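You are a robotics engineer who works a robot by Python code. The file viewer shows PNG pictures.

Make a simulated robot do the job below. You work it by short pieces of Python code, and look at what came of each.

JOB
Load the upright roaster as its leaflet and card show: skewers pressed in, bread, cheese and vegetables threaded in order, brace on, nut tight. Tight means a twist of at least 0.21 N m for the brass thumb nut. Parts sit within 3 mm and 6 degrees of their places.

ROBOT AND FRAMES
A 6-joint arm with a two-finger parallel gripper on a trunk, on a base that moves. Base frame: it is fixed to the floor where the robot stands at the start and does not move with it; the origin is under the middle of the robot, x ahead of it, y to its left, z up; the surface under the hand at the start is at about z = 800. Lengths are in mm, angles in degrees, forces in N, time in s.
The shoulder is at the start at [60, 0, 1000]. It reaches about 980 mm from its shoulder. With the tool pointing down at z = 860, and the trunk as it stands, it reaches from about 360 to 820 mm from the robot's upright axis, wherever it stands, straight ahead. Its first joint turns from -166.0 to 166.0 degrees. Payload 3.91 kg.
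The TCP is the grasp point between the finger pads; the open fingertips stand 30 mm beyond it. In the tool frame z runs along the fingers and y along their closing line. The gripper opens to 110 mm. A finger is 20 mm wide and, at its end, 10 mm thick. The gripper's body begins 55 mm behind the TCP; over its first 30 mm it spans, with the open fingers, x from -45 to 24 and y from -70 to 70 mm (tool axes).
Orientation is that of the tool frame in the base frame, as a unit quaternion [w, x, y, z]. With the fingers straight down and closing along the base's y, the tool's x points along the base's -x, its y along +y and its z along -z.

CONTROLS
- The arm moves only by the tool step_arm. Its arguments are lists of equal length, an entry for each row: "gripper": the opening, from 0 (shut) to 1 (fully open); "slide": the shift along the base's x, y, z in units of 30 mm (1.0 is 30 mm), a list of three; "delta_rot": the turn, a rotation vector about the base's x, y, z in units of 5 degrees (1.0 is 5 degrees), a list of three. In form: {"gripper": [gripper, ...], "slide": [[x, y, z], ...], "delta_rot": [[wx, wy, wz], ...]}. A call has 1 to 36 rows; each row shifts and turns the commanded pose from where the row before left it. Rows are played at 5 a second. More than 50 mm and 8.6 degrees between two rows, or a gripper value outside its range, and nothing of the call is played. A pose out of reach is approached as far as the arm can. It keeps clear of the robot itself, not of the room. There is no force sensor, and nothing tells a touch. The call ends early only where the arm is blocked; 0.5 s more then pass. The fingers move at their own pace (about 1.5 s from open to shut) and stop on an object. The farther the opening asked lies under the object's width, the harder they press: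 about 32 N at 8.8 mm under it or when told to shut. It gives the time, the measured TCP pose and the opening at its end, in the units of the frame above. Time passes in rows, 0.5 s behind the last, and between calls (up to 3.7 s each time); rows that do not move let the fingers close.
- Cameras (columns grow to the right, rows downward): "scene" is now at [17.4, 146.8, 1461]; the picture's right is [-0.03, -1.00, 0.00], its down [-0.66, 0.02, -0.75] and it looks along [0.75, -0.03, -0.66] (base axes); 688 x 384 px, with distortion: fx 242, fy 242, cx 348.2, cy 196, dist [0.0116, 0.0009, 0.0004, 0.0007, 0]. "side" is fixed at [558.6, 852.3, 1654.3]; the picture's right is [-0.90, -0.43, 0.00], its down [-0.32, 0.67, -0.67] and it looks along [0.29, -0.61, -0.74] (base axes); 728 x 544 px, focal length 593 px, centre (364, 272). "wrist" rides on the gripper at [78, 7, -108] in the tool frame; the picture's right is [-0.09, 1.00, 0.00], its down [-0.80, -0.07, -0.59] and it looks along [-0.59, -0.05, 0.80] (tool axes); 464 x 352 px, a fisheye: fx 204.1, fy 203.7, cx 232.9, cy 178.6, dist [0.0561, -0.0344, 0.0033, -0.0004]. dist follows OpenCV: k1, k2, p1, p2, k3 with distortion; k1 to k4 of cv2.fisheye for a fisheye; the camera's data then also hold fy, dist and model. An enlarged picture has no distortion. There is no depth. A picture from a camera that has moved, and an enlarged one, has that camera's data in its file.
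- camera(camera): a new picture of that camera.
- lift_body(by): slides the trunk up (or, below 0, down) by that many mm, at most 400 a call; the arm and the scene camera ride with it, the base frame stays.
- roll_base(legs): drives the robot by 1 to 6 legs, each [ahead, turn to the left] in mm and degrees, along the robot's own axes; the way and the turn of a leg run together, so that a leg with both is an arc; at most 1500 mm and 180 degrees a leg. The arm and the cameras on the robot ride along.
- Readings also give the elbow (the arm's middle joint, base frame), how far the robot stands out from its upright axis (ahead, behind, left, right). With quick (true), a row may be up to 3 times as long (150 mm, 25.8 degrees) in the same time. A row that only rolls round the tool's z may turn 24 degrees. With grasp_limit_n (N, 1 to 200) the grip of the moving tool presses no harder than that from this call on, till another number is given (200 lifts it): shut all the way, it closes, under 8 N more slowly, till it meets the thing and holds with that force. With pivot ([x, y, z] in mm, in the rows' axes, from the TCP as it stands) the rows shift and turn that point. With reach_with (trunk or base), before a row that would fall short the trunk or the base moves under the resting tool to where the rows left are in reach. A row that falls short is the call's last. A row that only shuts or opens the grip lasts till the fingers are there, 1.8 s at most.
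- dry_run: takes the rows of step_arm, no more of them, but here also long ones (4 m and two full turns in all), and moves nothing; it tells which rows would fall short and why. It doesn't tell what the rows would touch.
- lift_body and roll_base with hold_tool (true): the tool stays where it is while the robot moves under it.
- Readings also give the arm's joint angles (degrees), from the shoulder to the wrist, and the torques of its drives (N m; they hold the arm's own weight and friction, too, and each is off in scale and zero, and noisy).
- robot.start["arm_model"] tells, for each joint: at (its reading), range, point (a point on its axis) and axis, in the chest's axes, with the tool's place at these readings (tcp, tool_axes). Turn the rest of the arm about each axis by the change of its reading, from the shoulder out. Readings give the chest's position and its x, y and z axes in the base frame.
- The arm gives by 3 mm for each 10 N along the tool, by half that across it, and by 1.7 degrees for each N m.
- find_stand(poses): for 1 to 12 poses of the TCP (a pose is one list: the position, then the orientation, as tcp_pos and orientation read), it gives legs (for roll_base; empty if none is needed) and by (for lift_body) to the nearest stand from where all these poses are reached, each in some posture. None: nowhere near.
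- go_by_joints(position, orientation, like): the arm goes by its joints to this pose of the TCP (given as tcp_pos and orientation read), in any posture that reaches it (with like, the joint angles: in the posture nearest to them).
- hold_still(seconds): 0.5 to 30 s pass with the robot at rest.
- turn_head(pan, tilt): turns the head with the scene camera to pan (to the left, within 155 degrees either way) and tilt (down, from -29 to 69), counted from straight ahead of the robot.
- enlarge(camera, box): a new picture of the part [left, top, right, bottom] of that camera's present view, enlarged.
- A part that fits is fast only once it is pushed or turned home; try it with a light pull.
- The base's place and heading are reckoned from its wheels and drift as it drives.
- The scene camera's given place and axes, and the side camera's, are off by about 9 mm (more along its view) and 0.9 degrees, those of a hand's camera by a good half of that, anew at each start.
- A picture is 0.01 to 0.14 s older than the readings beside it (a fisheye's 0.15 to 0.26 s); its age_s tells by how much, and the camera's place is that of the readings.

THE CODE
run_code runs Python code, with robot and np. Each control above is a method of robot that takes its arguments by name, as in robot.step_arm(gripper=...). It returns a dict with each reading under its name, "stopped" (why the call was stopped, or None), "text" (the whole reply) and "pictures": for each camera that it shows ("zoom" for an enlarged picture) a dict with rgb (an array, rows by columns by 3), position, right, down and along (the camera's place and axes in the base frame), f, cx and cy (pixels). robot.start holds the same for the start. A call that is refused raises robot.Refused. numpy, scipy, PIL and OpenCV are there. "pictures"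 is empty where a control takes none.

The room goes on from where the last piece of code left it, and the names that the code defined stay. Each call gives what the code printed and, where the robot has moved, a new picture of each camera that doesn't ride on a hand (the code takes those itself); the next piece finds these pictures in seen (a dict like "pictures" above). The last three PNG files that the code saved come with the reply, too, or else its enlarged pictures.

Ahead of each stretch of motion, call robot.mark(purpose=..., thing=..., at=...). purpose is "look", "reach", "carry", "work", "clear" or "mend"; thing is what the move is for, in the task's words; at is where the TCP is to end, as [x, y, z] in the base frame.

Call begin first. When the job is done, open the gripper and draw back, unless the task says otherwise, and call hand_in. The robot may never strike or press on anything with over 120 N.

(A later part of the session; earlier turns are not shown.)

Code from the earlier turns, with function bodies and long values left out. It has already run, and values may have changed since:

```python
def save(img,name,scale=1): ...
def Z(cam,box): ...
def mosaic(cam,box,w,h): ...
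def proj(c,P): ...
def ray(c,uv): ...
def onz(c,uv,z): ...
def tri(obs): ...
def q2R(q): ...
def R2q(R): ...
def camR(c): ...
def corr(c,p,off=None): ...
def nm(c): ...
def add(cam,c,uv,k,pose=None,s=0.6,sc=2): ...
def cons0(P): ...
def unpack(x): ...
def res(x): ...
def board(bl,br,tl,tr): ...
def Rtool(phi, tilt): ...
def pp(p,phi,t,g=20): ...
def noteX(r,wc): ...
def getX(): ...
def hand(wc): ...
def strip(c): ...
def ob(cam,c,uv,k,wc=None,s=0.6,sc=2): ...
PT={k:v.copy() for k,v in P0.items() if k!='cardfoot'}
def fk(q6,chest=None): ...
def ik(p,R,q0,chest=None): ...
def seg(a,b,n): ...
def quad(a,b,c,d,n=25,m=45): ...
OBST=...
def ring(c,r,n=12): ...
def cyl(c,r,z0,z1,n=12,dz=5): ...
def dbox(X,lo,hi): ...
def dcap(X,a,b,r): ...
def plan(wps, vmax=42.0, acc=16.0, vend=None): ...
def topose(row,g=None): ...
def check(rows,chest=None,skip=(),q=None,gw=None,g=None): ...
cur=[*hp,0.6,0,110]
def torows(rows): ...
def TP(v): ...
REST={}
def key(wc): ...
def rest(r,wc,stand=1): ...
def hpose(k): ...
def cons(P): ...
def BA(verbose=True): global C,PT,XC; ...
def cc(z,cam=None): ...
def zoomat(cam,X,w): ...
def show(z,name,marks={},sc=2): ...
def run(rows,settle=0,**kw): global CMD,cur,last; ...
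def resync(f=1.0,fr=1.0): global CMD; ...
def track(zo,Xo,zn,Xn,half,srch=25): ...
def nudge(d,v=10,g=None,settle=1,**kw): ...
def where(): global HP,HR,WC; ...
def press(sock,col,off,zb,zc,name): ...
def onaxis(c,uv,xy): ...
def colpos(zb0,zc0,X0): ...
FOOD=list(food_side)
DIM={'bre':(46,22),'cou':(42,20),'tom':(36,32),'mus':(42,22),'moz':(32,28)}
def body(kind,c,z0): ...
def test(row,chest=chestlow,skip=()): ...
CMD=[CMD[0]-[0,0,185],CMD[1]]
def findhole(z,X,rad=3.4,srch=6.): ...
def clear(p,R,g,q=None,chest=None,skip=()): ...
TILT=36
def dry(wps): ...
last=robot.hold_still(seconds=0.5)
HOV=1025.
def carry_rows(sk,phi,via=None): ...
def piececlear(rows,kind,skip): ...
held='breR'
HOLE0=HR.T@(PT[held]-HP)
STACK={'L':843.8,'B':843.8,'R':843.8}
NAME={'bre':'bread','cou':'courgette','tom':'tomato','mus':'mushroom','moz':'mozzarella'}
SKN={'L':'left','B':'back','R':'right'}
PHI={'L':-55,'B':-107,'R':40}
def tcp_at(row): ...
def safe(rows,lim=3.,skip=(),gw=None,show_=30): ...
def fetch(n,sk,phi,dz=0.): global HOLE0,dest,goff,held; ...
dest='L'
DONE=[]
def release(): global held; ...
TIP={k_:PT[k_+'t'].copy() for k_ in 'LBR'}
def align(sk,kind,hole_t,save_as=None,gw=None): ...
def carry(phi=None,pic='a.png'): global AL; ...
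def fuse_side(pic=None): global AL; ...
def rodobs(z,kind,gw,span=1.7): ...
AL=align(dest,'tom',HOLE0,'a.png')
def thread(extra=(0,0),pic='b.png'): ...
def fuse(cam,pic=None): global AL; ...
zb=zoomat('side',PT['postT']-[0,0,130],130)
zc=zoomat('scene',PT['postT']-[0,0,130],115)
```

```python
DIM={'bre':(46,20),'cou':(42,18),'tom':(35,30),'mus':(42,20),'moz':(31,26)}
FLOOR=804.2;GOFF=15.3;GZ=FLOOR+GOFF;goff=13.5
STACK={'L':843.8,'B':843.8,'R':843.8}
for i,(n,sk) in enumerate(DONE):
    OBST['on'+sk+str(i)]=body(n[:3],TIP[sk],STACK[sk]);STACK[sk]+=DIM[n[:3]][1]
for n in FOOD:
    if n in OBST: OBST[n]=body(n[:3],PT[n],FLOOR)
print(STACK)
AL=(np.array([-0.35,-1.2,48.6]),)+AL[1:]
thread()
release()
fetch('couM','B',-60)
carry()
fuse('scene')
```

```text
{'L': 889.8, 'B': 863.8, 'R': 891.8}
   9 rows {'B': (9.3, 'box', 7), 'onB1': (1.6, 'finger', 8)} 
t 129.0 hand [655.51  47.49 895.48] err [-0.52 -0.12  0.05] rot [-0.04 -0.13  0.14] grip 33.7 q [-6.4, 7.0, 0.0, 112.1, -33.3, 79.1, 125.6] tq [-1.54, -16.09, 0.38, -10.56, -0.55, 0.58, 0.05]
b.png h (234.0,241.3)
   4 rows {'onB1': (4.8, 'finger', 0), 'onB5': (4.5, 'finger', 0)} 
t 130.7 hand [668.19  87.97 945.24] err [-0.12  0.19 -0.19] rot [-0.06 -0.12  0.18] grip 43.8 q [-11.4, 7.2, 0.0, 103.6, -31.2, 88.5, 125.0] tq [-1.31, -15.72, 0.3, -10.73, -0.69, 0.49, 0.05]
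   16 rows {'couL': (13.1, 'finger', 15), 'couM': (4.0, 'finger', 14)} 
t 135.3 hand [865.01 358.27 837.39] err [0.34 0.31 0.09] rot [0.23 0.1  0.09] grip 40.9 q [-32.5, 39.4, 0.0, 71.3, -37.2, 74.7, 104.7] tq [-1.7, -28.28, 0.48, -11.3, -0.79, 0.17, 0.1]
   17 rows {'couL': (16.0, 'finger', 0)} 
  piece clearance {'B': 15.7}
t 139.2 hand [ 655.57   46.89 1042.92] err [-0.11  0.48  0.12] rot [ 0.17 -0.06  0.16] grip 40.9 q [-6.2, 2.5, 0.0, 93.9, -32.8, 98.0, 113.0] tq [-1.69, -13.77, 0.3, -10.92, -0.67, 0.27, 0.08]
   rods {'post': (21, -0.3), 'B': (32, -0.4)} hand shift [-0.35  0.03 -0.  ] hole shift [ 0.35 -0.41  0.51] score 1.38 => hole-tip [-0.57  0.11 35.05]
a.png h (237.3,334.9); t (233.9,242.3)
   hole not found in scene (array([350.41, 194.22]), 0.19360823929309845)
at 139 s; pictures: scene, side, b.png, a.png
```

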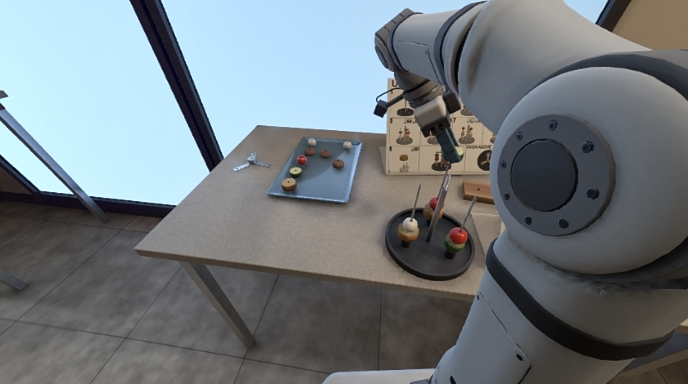

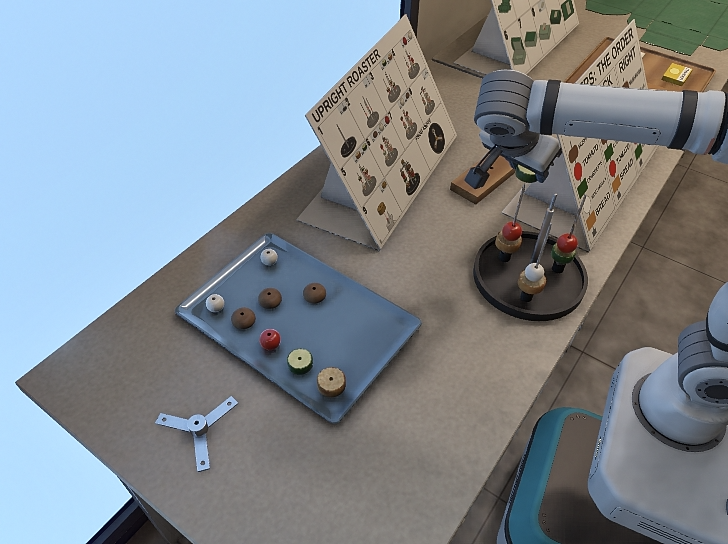

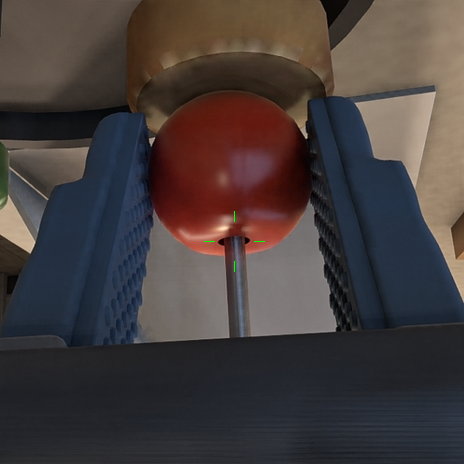

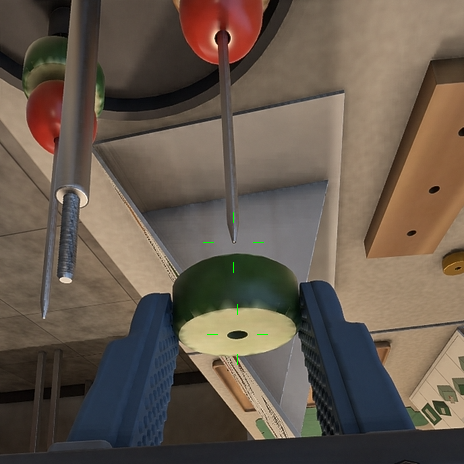

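```python
thread()
release()
fetch('couL','L',-46)
carry(phi=-52)
```

```text
8 rows {'B': (9.9, 'box', 7), 'onB5': (9.9, 'finger', 7)} 
t 141.2 hand [655.97  46.49 926.65] err [-0.29  0.18 -0.32] rot [ 0.12 -0.1   0.17] grip 40.9 q [-6.1, 5.3, 0.0, 108.8, -32.7, 83.0, 122.5] tq [-1.67, -15.02, 0.41, -10.43, -0.48, 0.42, 0.06]
b.png h (233.0,245.8)
   4 rows {'post': (10.7, 'finger', 0), 'onB6': (3.9, 'finger', 0)} 
t 142.9 hand [667.89  86.51 977.07] err [-0.64  0.04  0.1 ] rot [ 0.12 -0.1   0.17] grip 50.8 q [-11.2, 6.1, 0.0, 100.0, -31.0, 92.4, 122.3] tq [-1.22, -15.97, 0.4, -10.57, -0.65, 0.4, 0.07]
   18 rows {'couL': (4.0, 'finger', 16), 'breL': (10.2, 'finger', 17), 'tray': (10.2, 'finger', 17)} 
t 147.8 hand [874.92 425.14 836.76] err [ 0.03  0.16 -0.54] rot [ 0.08 -0.01 -0.08] grip 43.0 q [-36.8, 42.4, 0.0, 66.3, -38.0, 71.0, 96.2] tq [-1.68, -29.39, 0.41, -11.3, -0.65, 0.05, 0.06]
   17 rows {'breL': (12.5, 'finger', 0), 'tray': (14.6, 'finger', 0)} 
  piece clearance {'L': 15.7, 'breL': 22.0}
t 151.9 hand [ 579.07  120.93 1042.47] err [-0.37 -0.1  -0.33] rot [ 0.19 -0.13  0.33] grip 43.0 q [-22.8, -21.6, 0.0, 116.3, -35.4, 77.3, 80.6] tq [-1.35, -3.67, 0.41, -11.48, -0.8, -0.23, 0.09]
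   rods {'L': (33, -0.75), 'post': (13, -0.75), 'R': (33, -0.95)} hand shift [-0.77 -0.18 -0.  ] hole shift [ 0.62 -0.56  1.54] score 1.47 => hole-tip [-0.47 -0.9  36.42]
a.png h (237.6,337.2); t (234.5,239.8)
at 152 s; pictures: scene, side, b.png, a.png
```

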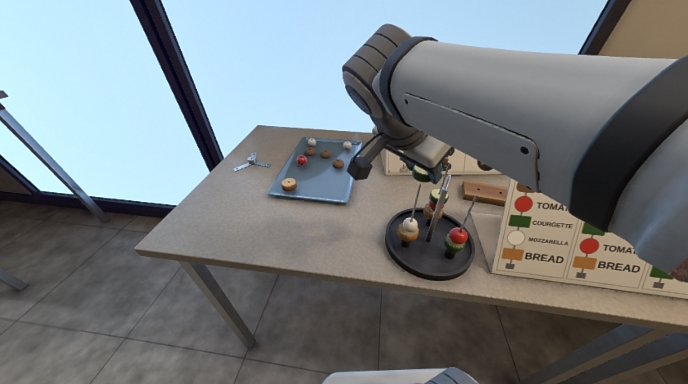

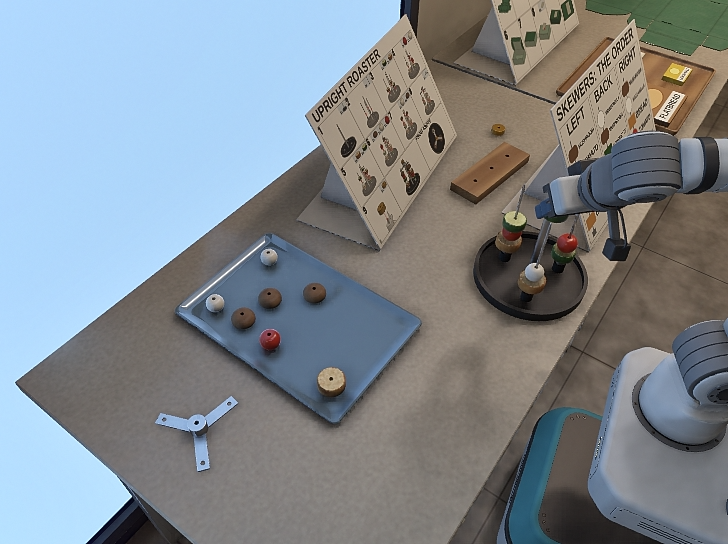

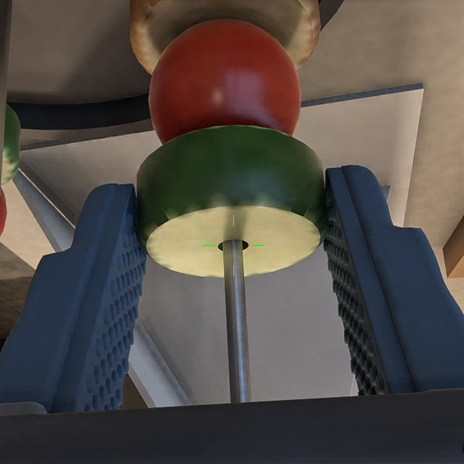

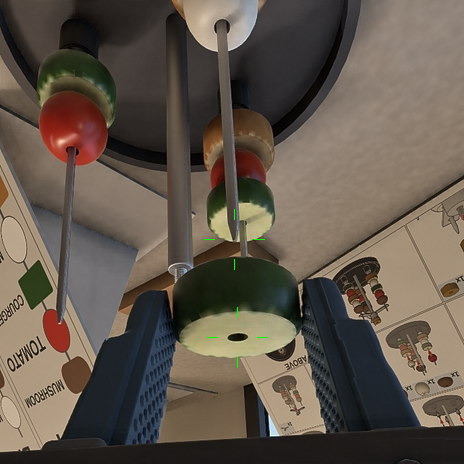

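```python
thread(extra=0.4*np.array([np.cos(np.radians(-52)),np.sin(np.radians(-52))]))
release()
fetch('breL','R',12,dz=0.7)
carry()
fuse('side')
```

```text
8 rows {'L': (8.5, 'box', 7), 'onL4': (10.1, 'finger', 7)} 
t 154.0 hand [579.66 121.64 921.39] err [-0.5   0.03 -0.38] rot [ 0.2  -0.16  0.24] grip 43.0 q [-23.0, -18.7, 0.0, 133.2, -40.1, 61.5, 93.8] tq [-1.78, -4.39, 0.29, -10.29, -0.27, 0.22, -0.01]
b.png h (233.8,249.5)
   4 rows {'L': (11.8, 'box', 0), 'onL7': (3.7, 'finger', 0)} 
t 155.6 hand [553.64 155.1  971.99] err [-0.66  0.39  0.22] rot [ 0.2  -0.16  0.24] grip 50.9 q [-32.5, -21.8, 0.0, 127.4, -37.4, 74.0, 95.2] tq [-1.27, -2.94, 0.45, -11.61, -0.66, 0.06, 0.09]
   18 rows {'breL': (4.0, 'finger', 16), 'tray': (7.9, 'finger', 17)} 
t 160.9 hand [805.95 425.29 838.18] err [-0.36  0.13  0.18] rot [ 0.04  0.18 -0.01] grip 45.6 q [-33.8, 21.4, 0.0, 101.5, -29.7, 26.4, 45.6] tq [-1.6, -22.03, 0.24, -10.58, -0.12, -0.53, 0.05]
   19 rows {'tray': (13.6, 'finger', 0)} would fall short: row 15, 16, 17, 18, 19 (row 15: the arm would meet the robot's body; short by 13.0 mm and 1.0 degrees; another posture of the arm reaches the last pose; with reach_with the robot looks for a place from which the rows are in reach)
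Traceback (most recent call last):
  File "code67", line 5, in <module>
    carry()
    ~~~~~^^
  File "code56", line 28, in carry
    rows=plan(wp);safe(rows,gw=last['grip_width'],show_=20);piececlear(rows,kind,('table','tray'))
                  ~~~~^^^^^^^^^^^^^^^^^^^^^^^^^^^^^^^^^^^^^
  File "code51", line 13, in safe
    assert 'every row' in t and min(v[0] for v in best.values())>=lim,'path not clear'
           ^^^^^^^^^^^^^^^^^^^^^^^^^^^^^^^^^^^^^^^^^^^^^^^^^^^^^^^^^^
AssertionError: path not clear
at 161 s; pictures: scene, side, b.png
```

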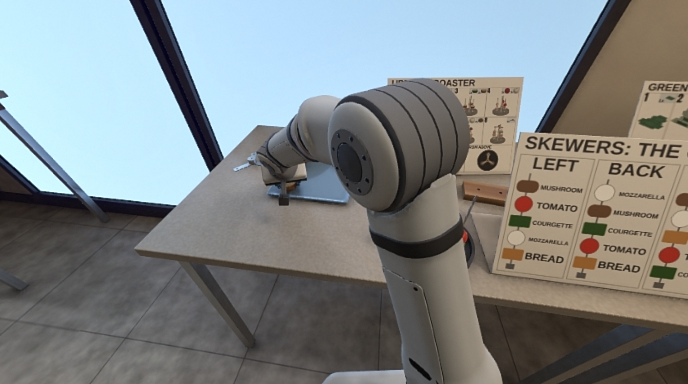

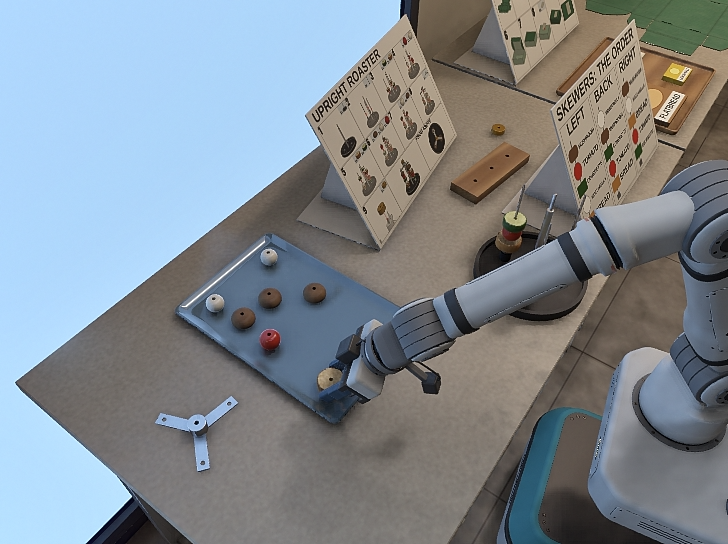

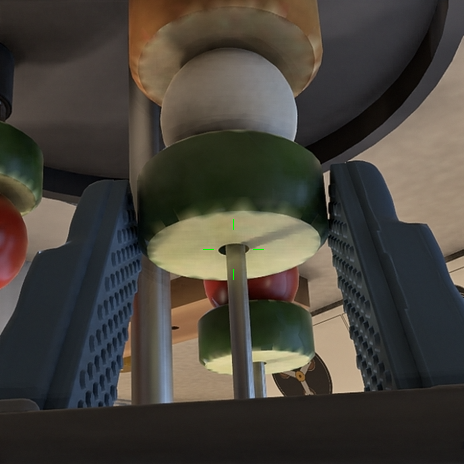

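```python
def carry(phi=None,pic='a.png'):
    global AL
    phi=PHI[dest] if phi is None else phi;t=TIP[dest];c=list(cur);c[5]=0;kind=held[:3];hov=HOV+goff-GOFF
    d=np.array(c[:2])-t[:2];d/=np.linalg.norm(d)
    wp=[c,[c[0],c[1],c[2]+75,c[3],TILT,0,55]]
    if dest=='R': wp+=[[*(t[:2]+np.array([0.83,0.56])*190),1050,phi+(c[3]-phi)*0.4,TILT,0,80]]
    else: wp+=[[*(t[:2]+d*75),1045,phi+(c[3]-phi)*0.15,TILT,0,60]]
    wp+=[[t[0],t[1],1048,phi,TILT,0,14],[t[0],t[1],hov,phi,TILT,0]]
    rows=plan(wp);safe(rows,lim=2,gw=last['grip_width'],show_=20);piececlear(rows,kind,('table','tray'))
    robot.mark(purpose='carry',thing=NAME[kind]+' onto the '+SKN[dest]+' skewer',at=tcp_at([t[0],t[1],STACK[dest]+goff,phi,TILT]))
    run(rows,settle=2)
    AL=align(dest,kind,HOLE0,pic)
carry()
fuse('side','c.png')
```

```text
19 rows {'tray': (13.7, 'finger', 0)} 
  piece clearance {'R': 16.4}
t 165.2 hand [ 542.4     8.71 1043.17] err [-0.52  0.04 -0.33] rot [-0.01  0.17  0.14] grip 45.6 q [44.6, -21.6, 0.0, 116.1, 35.8, 83.2, -87.9] tq [-2.02, -4.29, 0.37, -11.59, 1.02, -0.1, 0.1]
   rods {'L': (13, 0.2), 'R': (33, 0.45), 'B': (12, 0.12)} hand shift [-0.31  0.26  0.  ] hole shift [0.01 0.3  0.36] score 1.08 => hole-tip [-0.45  0.69 36.39]
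a.png h (237.4,332.6); t (229.6,236.0)
c.png h (364.6,276.3)
   with side [-0.1   1.02 35.78] 1.14
at 165 s; pictures: scene, side, a.png, c.png
```

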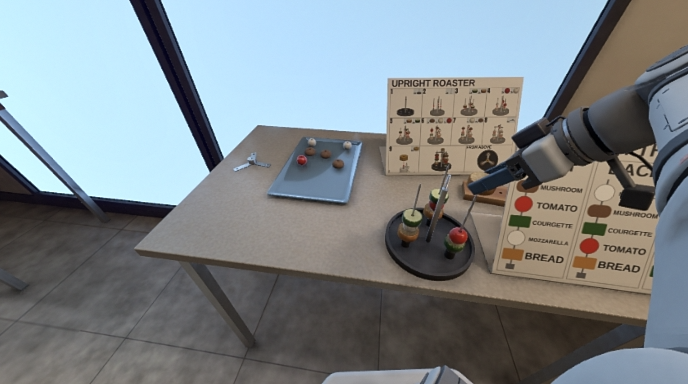

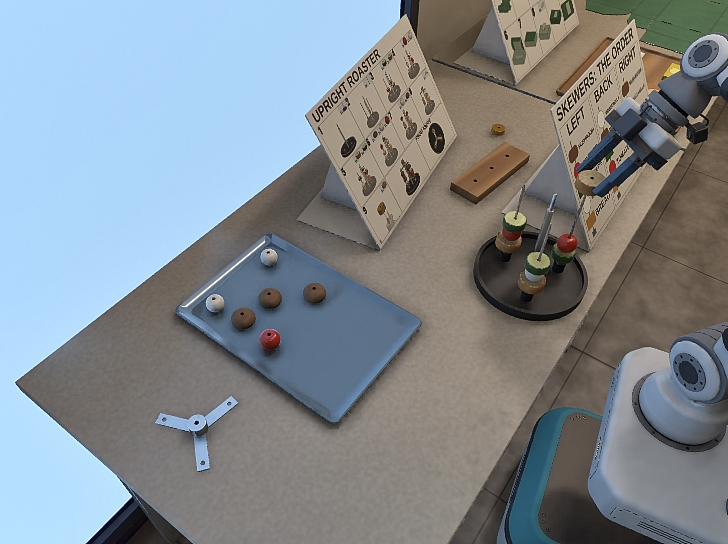

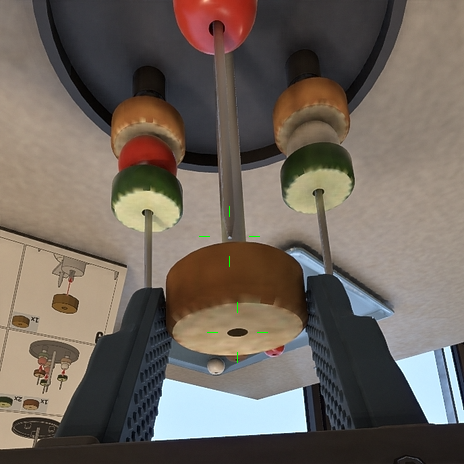

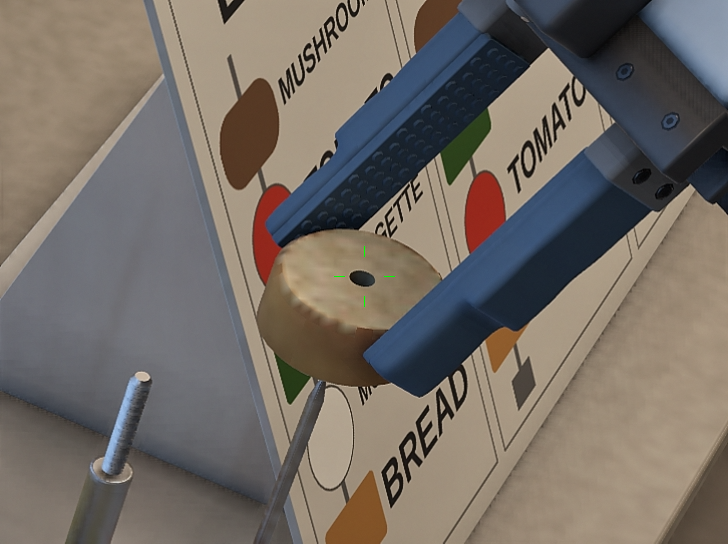

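```python
thread()
release()
fetch('mozR','R',-8,dz=0.2)
carry()
fuse('side','c.png')
```

```text
8 rows {'R': (10.8, 'box', 7)} 
t 167.3 hand [542.66   7.72 926.95] err [-0.37  0.08  0.07] rot [-0.01  0.17  0.14] grip 45.6 q [44.9, -19.0, 0.0, 132.3, 38.7, 68.3, -99.8] tq [-1.97, -4.22, 0.4, -10.78, 0.96, 0.01, 0.03]
b.png h (233.5,243.1)
   6 rows {'onR8': (3.7, 'finger', 0)} 
t 169.5 hand [ 534.86    1.51 1048.25] err [-0.5   0.29  0.45] rot [-0.08  0.24  0.05] grip 54.7 q [46.9, -21.7, 0.0, 115.4, 35.7, 85.1, -89.3] tq [-1.18, -3.14, 0.32, -11.08, 1.27, 0.01, 0.04]
   21 rows {'mozR': (4.1, 'finger', 19), 'tray': (12.1, 'finger', 20)} 
t 175.0 hand [1040.27  243.45  837.62] err [-0.03  0.02  0.12] rot [0.1  0.02 0.06] grip 30.4 q [-12.2, 44.4, 0.0, 62.5, -18.4, 40.3, 31.2] tq [-1.59, -31.24, 0.37, -11.34, -0.17, -0.68, 0.08]
   21 rows {'tray': (17.8, 'finger', 0)} 
  piece clearance {'R': 15.9}
t 179.7 hand [ 542.97    8.83 1043.  ] err [0.05 0.16 0.  ] rot [0.01 0.18 0.08] grip 30.4 q [44.6, -21.7, 0.0, 116.2, 35.9, 83.2, -87.9] tq [-1.93, -3.8, 0.45, -11.96, 1.07, -0.08, 0.11]
   rods {'L': (13, 0.95), 'R': (25, 0.95), 'B': (12, 0.62)} hand shift [-0.84  0.47 -0.  ] hole shift [0.25 0.27 0.76] score 1.12 => hole-tip [-0.51  0.91 42.98]
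a.png h (235.5,332.8); t (225.8,214.8)
c.png h (366.0,275.5)
   with side [-0.69  0.84 42.43] 1.16
at 180 s; pictures: scene, side, b.png, a.png, c.png
```

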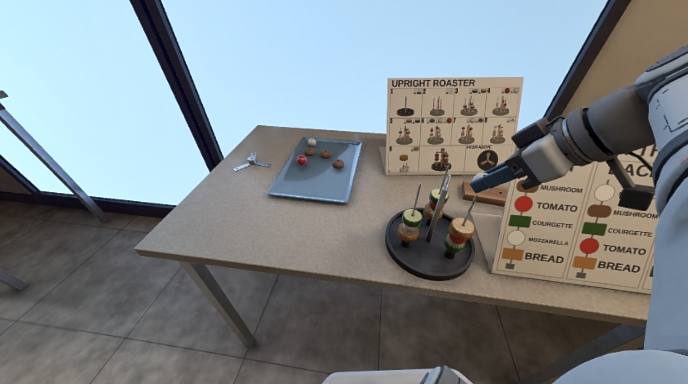

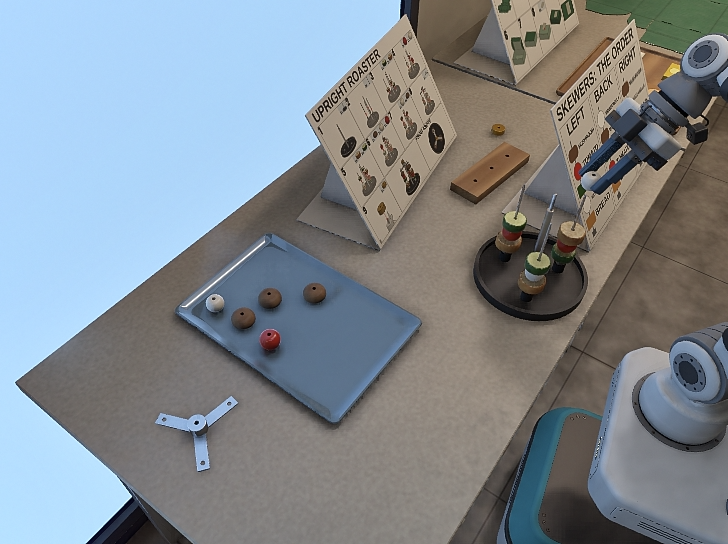

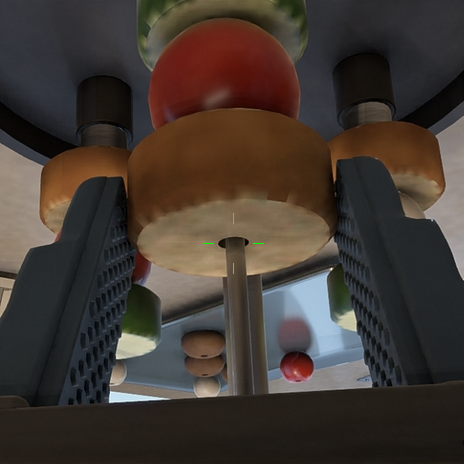

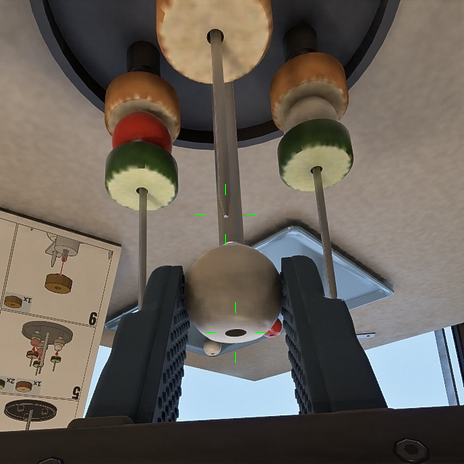

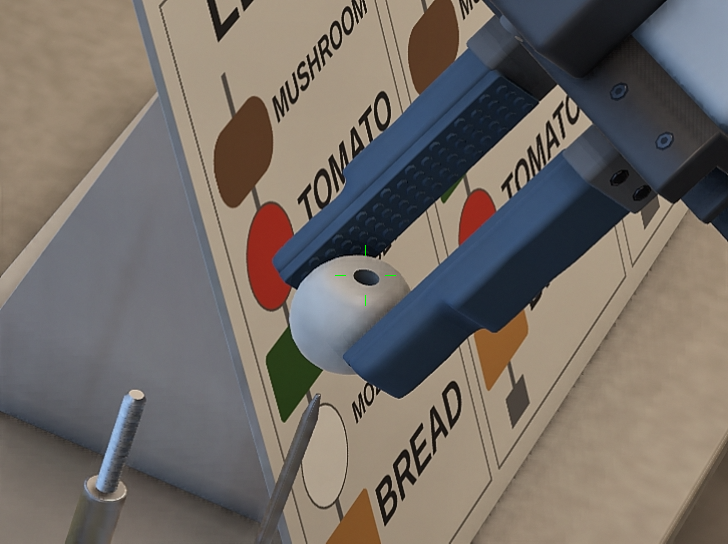

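```python
thread()
release()
fetch('tomL','L',-35,dz=0.8)
carry(phi=-52)
zb=zoomat('side',PT['musM']+[-20,10,-10],121);show(zb,'c.png',{n:PT[n] for n in('musL','musM','musR')},1)
```

```text
7 rows {'onR8': (3.8, 'finger', 6)} 
t 181.6 hand [543.31   7.55 946.15] err [-0.3  -0.28  0.41] rot [0.01 0.18 0.08] grip 30.4 q [44.7, -19.7, 0.0, 129.9, 38.1, 70.7, -97.6] tq [-1.93, -4.67, 0.4, -11.02, 1.02, 0.0, 0.08]
b.png h (231.5,242.1)
   5 rows {'onR8': (8.1, 'finger', 0), 'onR9': (3.5, 'finger', 0)} 
t 183.4 hand [ 535.93    1.73 1048.22] err [-0.01  0.33  0.42] rot [-0.05  0.15  0.06] grip 40.0 q [46.7, -21.7, 0.0, 115.3, 35.8, 85.2, -89.0] tq [-1.27, -3.08, 0.1, -11.1, 1.26, -0.02, 0.01]
   23 rows {'tomL': (4.1, 'finger', 21), 'tray': (11.2, 'finger', 22)} 
t 189.4 hand [937.93 410.92 837.98] err [-0.14  0.08 -0.12] rot [-0.01  0.14  0.13] grip 36.3 q [-32.1, 46.2, 0.0, 58.9, -36.6, 64.7, 80.3] tq [-1.28, -31.74, 0.47, -11.71, -0.71, -0.2, 0.06]
   18 rows {'tray': (16.0, 'finger', 0)} 
  piece clearance {'L': 16.5}
t 193.5 hand [ 578.83  120.9  1043.81] err [-0.61 -0.13  0.21] rot [0.02 0.07 0.15] grip 36.3 q [-23.0, -21.4, 0.0, 115.8, -35.5, 78.1, 80.6] tq [-1.44, -4.21, 0.53, -11.52, -0.69, -0.21, 0.04]
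   rods {'L': (26, -1.1), 'post': (3, -1.2), 'R': (12, -1.5)} hand shift [-1.19 -0.07 -0.  ] hole shift [ 0.14 -0.12  0.41] score 1.51 => hole-tip [-1.54 -0.44 47.53]
a.png h (236.4,332.1); t (233.8,200.3)
c.png musL (163.2,331.2); musM (325.4,209.8); musR (595.9,178.4)
at 194 s; pictures: scene, side, b.png, a.png, c.png
```

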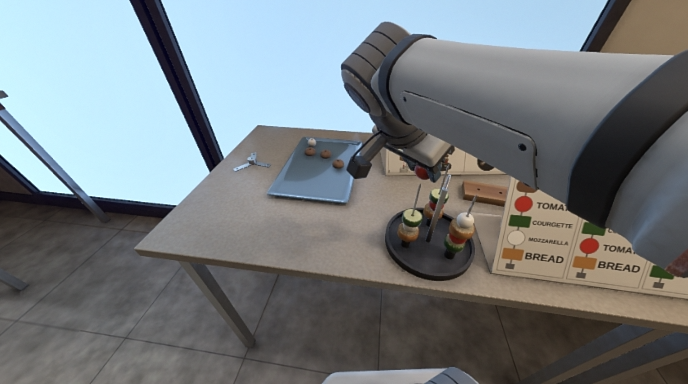

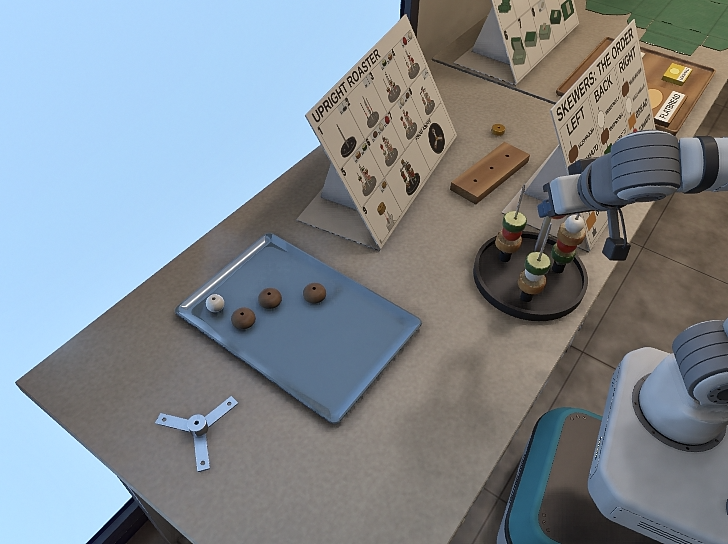

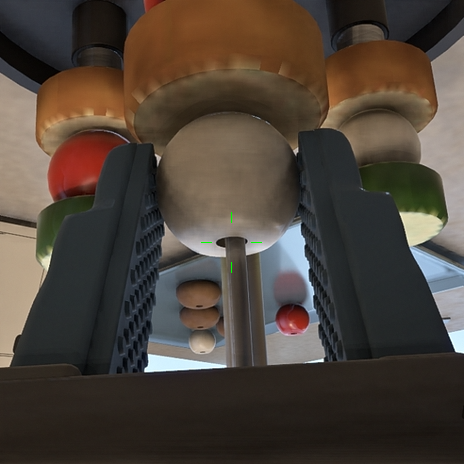

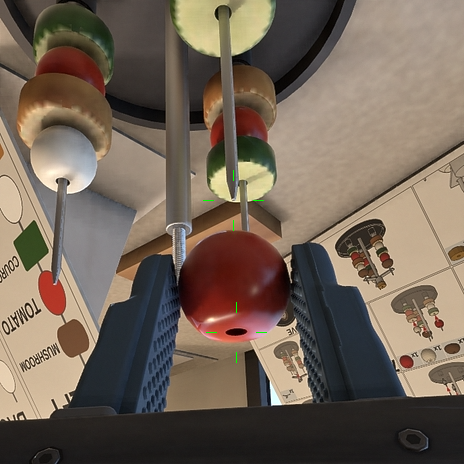

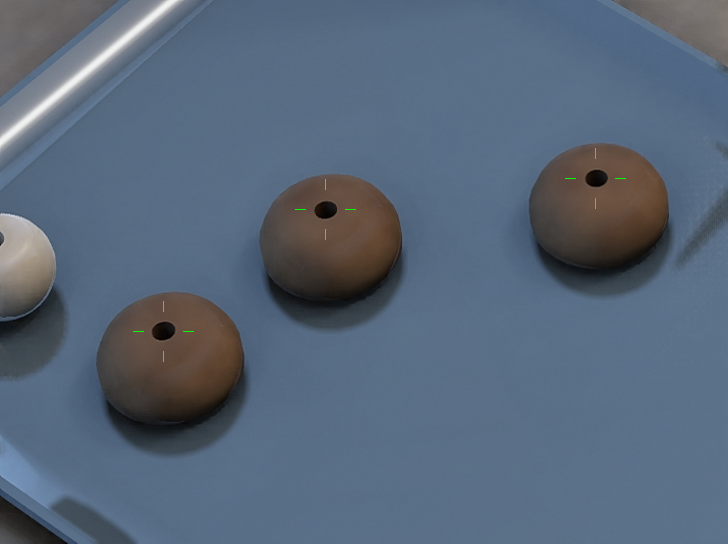

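```python
E=np.array([o['read'][0]-o['cmd'][0] for o in REST.values() if 'cmd' in o])
for i in range(0,len(E),8): print(i,E[i:i+8].mean(0))
print(E[-8:].mean(0))
zb=zoomat('side',TIP['B']+[-50,0,-110],150);show(zb,'c.png',{'Bt':TIP['B'],'sL':PT['sL']-[0,0,19]},1)
zc=zoomat('scene',PT['postT'],115);show(zc,'b.png',{'Bt':TIP['B'],'Lt':TIP['L'],'Rt':TIP['R'],'p':PT['postT']},2)
```

```text
0 [-0.13  1.06  1.22]
8 [ 0.12  0.32 -0.34]
16 [0.18 0.49 0.05]
24 [-0.21  0.01 -0.33]
32 [-0.73  0.64 -0.12]
40 [-1.35  0.42 -0.28]
48 [-0.58  0.1   0.58]
[-0.8   0.23  0.65]
c.png Bt (295.6,5.9)
b.png Bt (683.2,255.8); Lt (345.2,486.1); Rt (1013.3,615.7); p (694.4,385.5)
at 194 s; pictures: c.png, b.png
```

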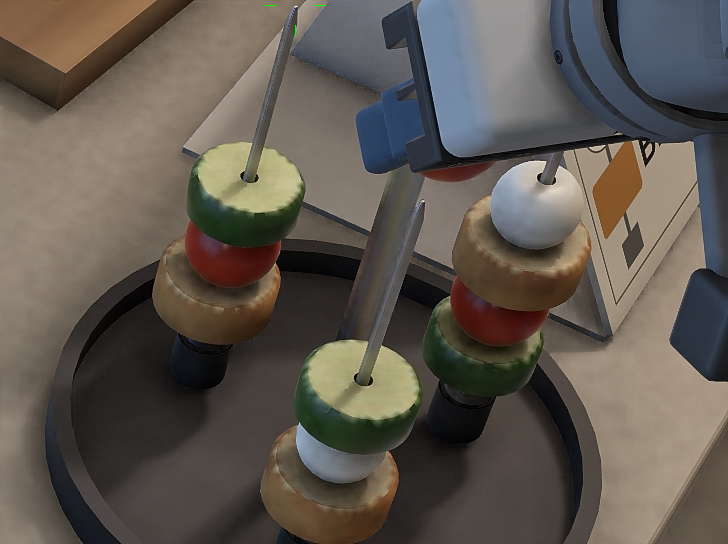

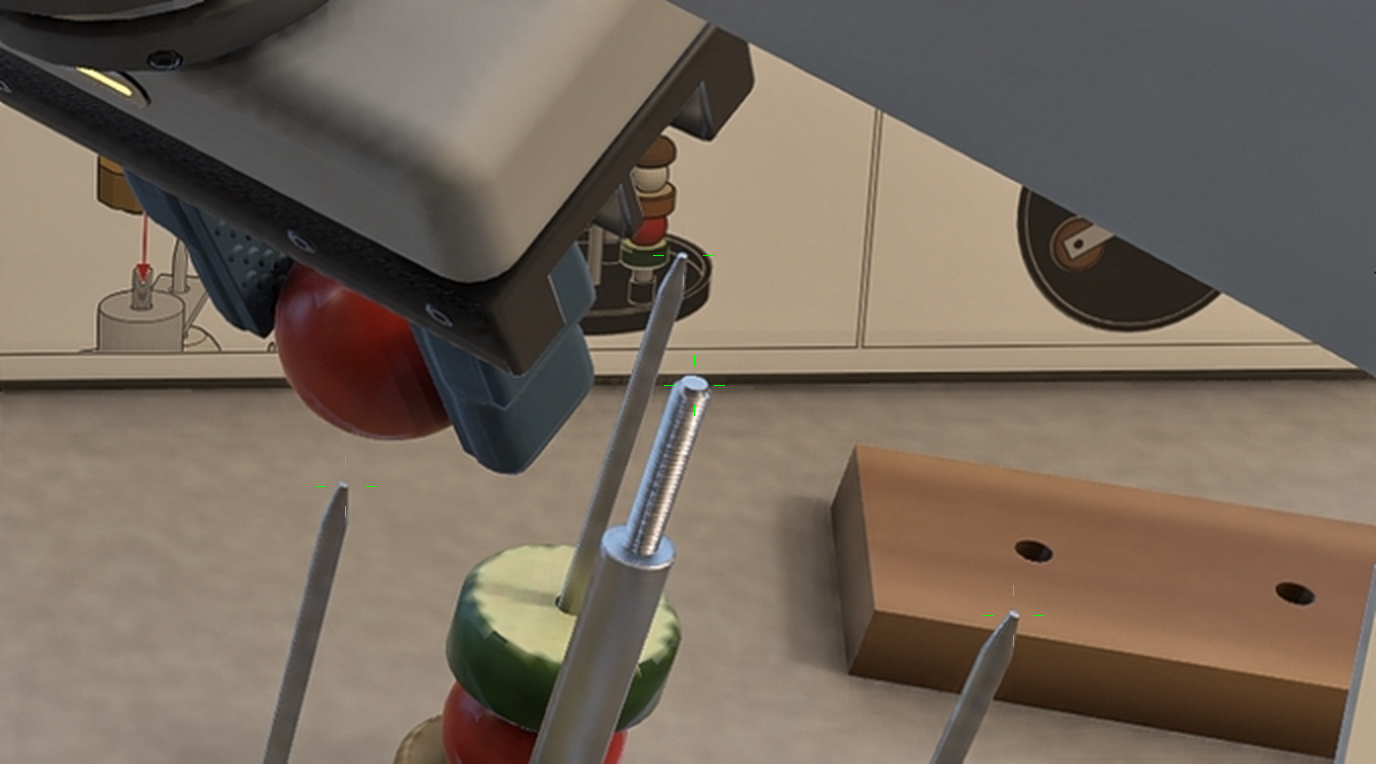

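```python
thread()
CMD=[CMD[0]+np.array([-1.1,0.25,0.3]),CMD[1]];cur[:3]=list(np.array(cur[:3])+[-1.1,0.25,0.3])
FWD=0.
def fetch(n,sk,phi,dz=0.,fwd=0.):
    global held,dest,HOLE0,goff,FWD
    kind=n[:3];g=DIM[kind][0]+8;b=PT[n]+fwd*np.array([np.cos(np.radians(phi)),np.sin(np.radians(phi)),0]);c=list(cur);z=GZ+dz;FWD=fwd
    wp=[c]
    if c[2]>1000 and c[1]<60 and c[0]<580:
        wp+=[[c[0]+15,c[1]+12,1052,c[3],TILT,g,25],[700,150,1045,c[3]+(phi-c[3])*0.35,TILT,g,70]]
    else:
        wp+=[[c[0]+0.3*(b[0]-c[0]),c[1]+0.45*(b[1]-c[1]),max(c[2],z+95),c[3]+(phi-c[3])*0.25,TILT,g,70]]
    wp+=[[b[0],b[1],z+72,phi,TILT,g,45],[b[0],b[1],z+14,phi,TILT,g,0,30],[b[0],b[1],z,phi,TILT,g,0,14]]
    rows=plan(wp);safe(rows,lim=2.,show_=20)
    robot.mark(purpose='reach',thing=NAME[kind]+' for the '+SKN[sk]+' skewer',at=tcp_at(rows[-1]))
    run(list(rows)+[rows[-1],list(rows[-1][:5])+[0]],grasp_limit_n=6)
    held,dest,goff=n,sk,GOFF+dz;HOLE0=HR.T@(PT[n]-HP);del OBST[n]
    assert abs(last['grip_width']-DIM[kind][0])<2.5,'grip width'
def carry(phi=None,pic='a.png'):
    global AL
    phi=PHI[dest] if phi is None else phi;t=TIP[dest]+FWD*np.array([np.cos(np.radians(phi)),np.sin(np.radians(phi)),0]);c=list(cur);c[5]=0;kind=held[:3];hov=HOV+goff-GOFF
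    d=np.array(c[:2])-t[:2];d/=np.linalg.norm(d)
    wp=[c,[c[0],c[1],c[2]+75,c[3],TILT,0,55]]
    if dest=='R': wp+=[[*(t[:2]+np.array([0.83,0.56])*190),1050,phi+(c[3]-phi)*0.4,TILT,0,80]]
    else: wp+=[[*(t[:2]+d*75),1045,phi+(c[3]-phi)*0.15,TILT,0,60]]
    wp+=[[t[0],t[1],1048,phi,TILT,0,14],[t[0],t[1],hov,phi,TILT,0]]
    rows=plan(wp);safe(rows,lim=2,gw=last['grip_width'],show_=20);piececlear(rows,kind,('table','tray'))
    robot.mark(purpose='carry',thing=NAME[kind]+' onto the '+SKN[dest]+' skewer',at=tcp_at([t[0],t[1],STACK[dest]+goff,phi,TILT]))
    run(rows,settle=2)
    AL=align(dest,kind,HOLE0,pic)
release()
fetch('musR','B',-68,dz=-0.3,fwd=2.5)
za=zoomat('wrist',TP(HOLE0),130);show(za,'a.png',{'h':TP(HOLE0)},2)
```

```text
7 rows {'onL7': (3.5, 'finger', 6)} 
t 195.3 hand [580.57 121.72 941.62] err [-0.42  0.25  0.16] rot [-0.04  0.15 -0.04] grip 36.3 q [-23.2, -19.1, 0.0, 130.1, -38.9, 64.9, 91.4] tq [-1.96, -4.61, 0.28, -11.43, -0.62, -0.12, 0.02]
b.png h (232.3,238.3)
   4 rows {'onL7': (7.6, 'finger', 0), 'onL10': (3.9, 'finger', 0)} 
t 197.1 hand [553.72 155.29 991.68] err [-0.31  0.48 -0.08] rot [0.01 0.15 0.06] grip 44.5 q [-32.4, -21.7, 0.0, 124.2, -36.9, 77.0, 93.2] tq [-1.38, -3.21, 0.51, -11.2, -0.72, 0.09, 0.06]
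   15 rows {'musM': (17.8, 'finger', 14), 'musR': (4.2, 'finger', 14)} 
t 201.8 hand [931.51 286.1  837.15] err [0.21 0.17 0.15] rot [-0.06 -0.04  0.03] grip 40.9 q [-24.2, 46.7, 0.0, 58.1, -36.7, 79.5, 100.9] tq [-1.85, -31.39, 0.42, -10.28, -0.74, 0.1, 0.08]
a.png h (463.1,485.8)
at 202 s; pictures: scene, side, b.png, a.png
```

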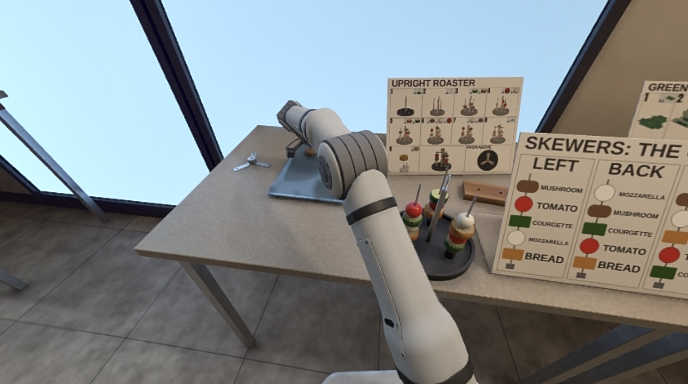

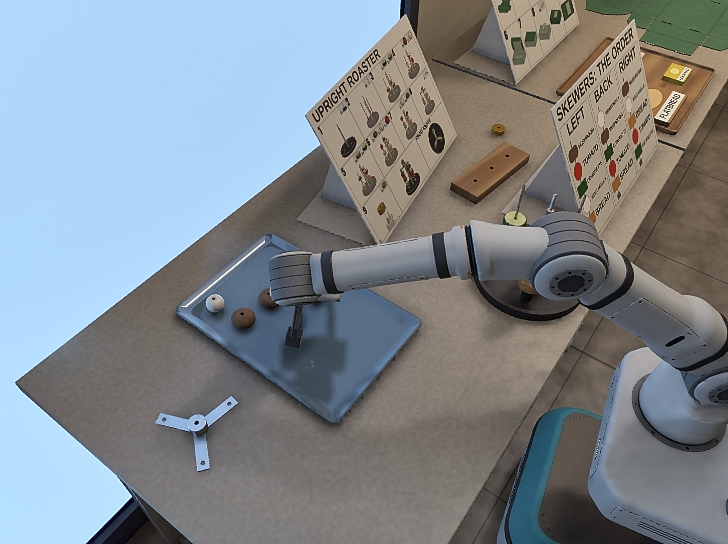

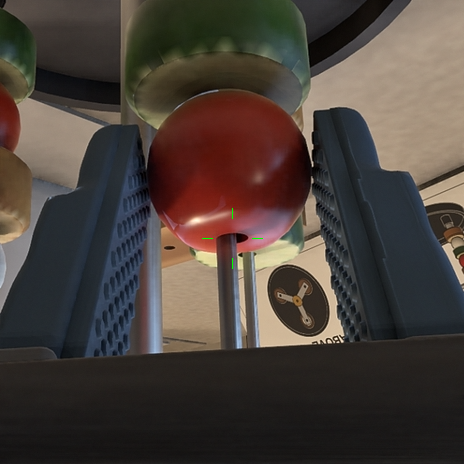

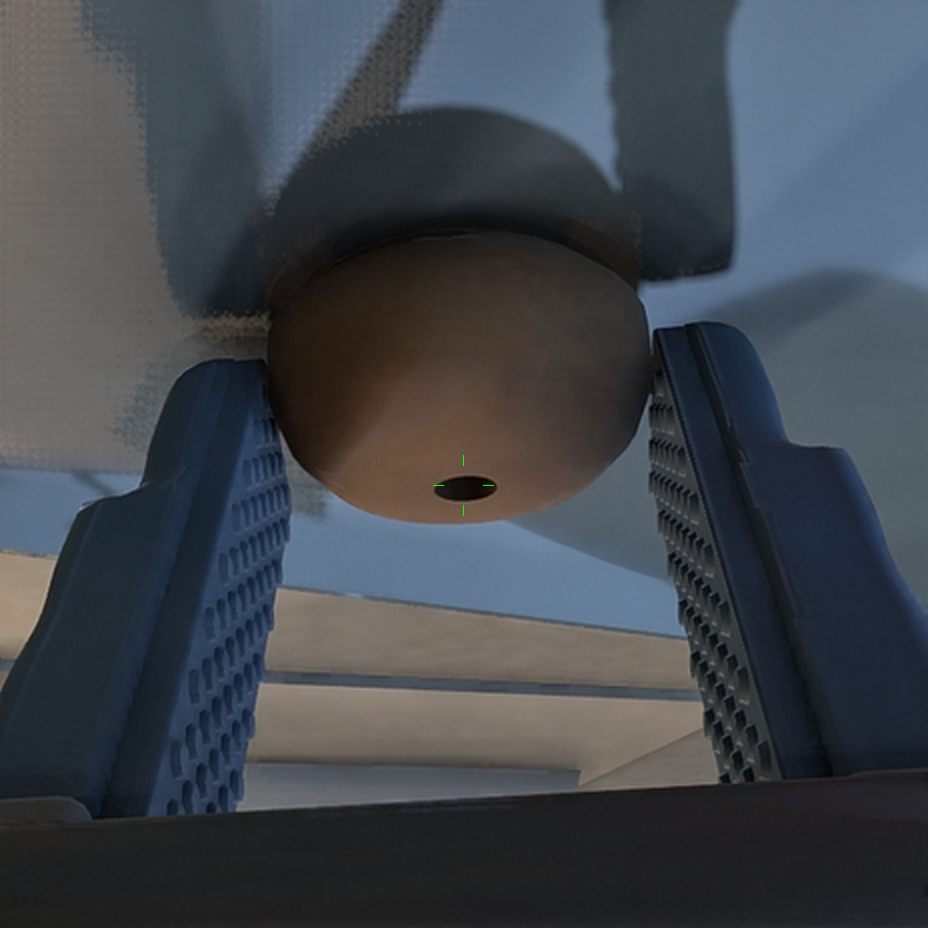

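```python
carry(phi=-104)
print(last['grip_width'])
fuse('scene','c.png')
```

```text
16 rows {} 
  piece clearance {'B': 15.4}
t 205.6 hand [ 654.36   44.33 1042.11] err [-0.07  0.16 -0.39] rot [0.05 0.09 0.01] grip 40.9 q [-6.1, 1.8, 0.0, 94.9, -33.5, 96.4, 110.6] tq [-1.69, -13.77, 0.49, -11.31, -0.73, 0.26, 0.04]
   rods {'post': (3, -0.25), 'B': (25, -0.0)} hand shift [0.06 0.29 0.  ] hole shift [ 0.19 -0.2   0.25] score 1.44 => hole-tip [-0.11  0.26 36.  ]
a.png h (236.9,333.6); t (232.3,236.7)
40.9
c.png h (346.7,194.2)
   hole not found in scene (array([357.5 , 197.44]), 0.18047955632209778)
at 206 s; pictures: scene, side, a.png, c.png
```

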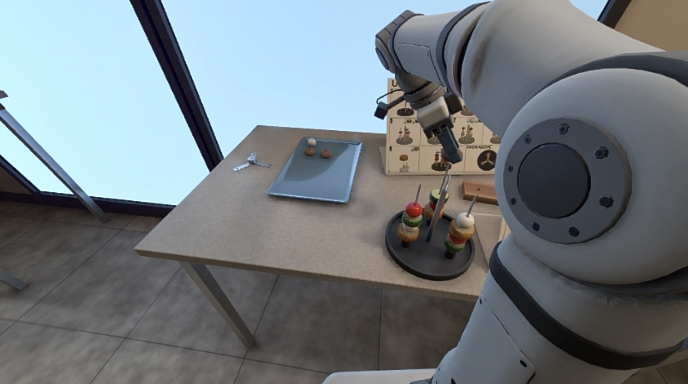

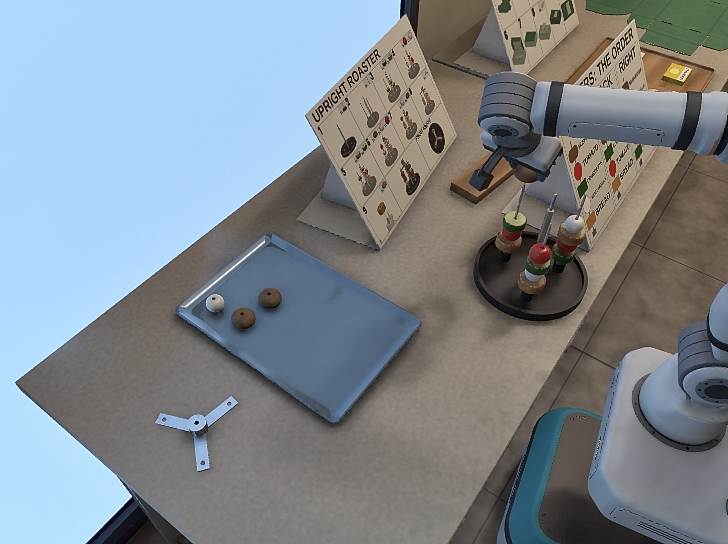

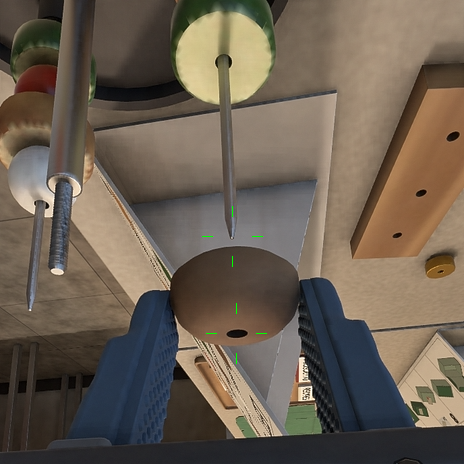

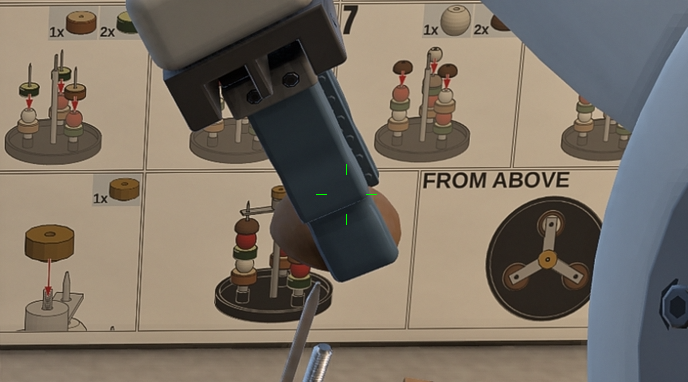

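```python
thread()
release()
fetch('musL','L',-22,dz=-0.3,fwd=2.5)
carry(phi=-52)
for phi in(-80,-85,-90,-95): test([*TIP['B'][:2],947,phi,36,40])
```

```text
7 rows {'post': (11.6, 'body', 6), 'onB6': (3.8, 'finger', 6)} 
t 207.4 hand [654.79  44.24 945.95] err [0.26 0.33 0.23] rot [0.09 0.04 0.03] grip 40.9 q [-6.2, 3.7, 0.0, 107.6, -33.4, 84.2, 118.7] tq [-1.34, -14.75, 0.49, -10.73, -0.55, 0.35, 0.01]
b.png h (232.7,244.2)
   4 rows {'post': (9.9, 'finger', 0), 'onB6': (8.9, 'finger', 0), 'onB11': (4.3, 'finger', 0)} 
t 209.0 hand [665.05  85.36 995.74] err [0.36 0.7  0.02] rot [0.05 0.09 0.01] grip 50.9 q [-11.5, 4.6, 0.0, 98.6, -31.9, 93.7, 118.5] tq [-1.63, -14.67, 0.39, -10.74, -0.65, 0.44, 0.13]
   21 rows {'musL': (4.2, 'finger', 20), 'musM': (5.2, 'finger', 20), 'tray': (14.9, 'finger', 20)} 
t 214.9 hand [1009.37  386.03  837.45] err [0.44 0.29 0.45] rot [-0.03  0.04  0.1 ] grip 39.7 q [-26.3, 51.9, 0.0, 48.4, -31.3, 58.2, 60.4] tq [-1.49, -33.63, 0.34, -12.24, -0.53, -0.42, 0.06]
   19 rows {'musM': (10.3, 'finger', 0)} 
  piece clearance {'L': 15.4, 'mozL': 21.1, 'musM': 19.7}
t 219.2 hand [ 580.84  119.37 1042.65] err [-0.14  0.31  0.15] rot [0.19 0.06 0.12] grip 39.7 q [-22.4, -21.2, 0.0, 115.9, -35.3, 77.2, 80.2] tq [-1.46, -3.59, 0.41, -11.65, -0.69, -0.17, 0.06]
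   rods {'L': (14, 0.32), 'post': (3, 0.5), 'R': (14, 0.35)} hand shift [0.3  0.18 0.  ] hole shift [ 0.54 -0.25  0.97] score 1.64 => hole-tip [ 0.17  0.26 37.12]
a.png h (236.7,337.8); t (230.4,238.4)
[652.  34. 947. -80.  36.  40.] q [ -8.  -4. 117. -39.  71. 103.] ikerr 0.0 {'post': (6.6, 'finger'), 'L': (17.1, 'body'), 'B': (17.7, 'finger'), 'onB6': (22.9, 'finger'), 'onB11': (6.6, 'finger')}
[652.  34. 947. -85.  36.  40.] q [ -8.  -2. 115. -38.  74. 107.] ikerr 0.0 {'post': (9.1, 'finger'), 'L': (13.4, 'body'), 'B': (17.7, 'finger'), 'onB6': (22.9, 'finger'), 'onB11': (6.6, 'finger')}
[652.  34. 947. -90.  36.  40.] q [ -8.  -1. 113. -37.  76. 110.] ikerr 0.0 {'post': (11.2, 'finger'), 'L': (12.3, 'body'), 'B': (17.7, 'finger'), 'onB6': (22.9, 'finger'), 'onB11': (6.8, 'finger')}
[652.  34. 947. -95.  36.  40.] q [ -7.   1. 112. -36.  79. 114.] ikerr 0.0 {'post': (13.0, 'finger'), 'L': (14.1, 'body'), 'B': (17.7, 'finger'), 'onB6': (22.9, 'finger'), 'onB11': (6.6, 'finger')}
at 219 s; pictures: scene, side, b.png, a.png
```

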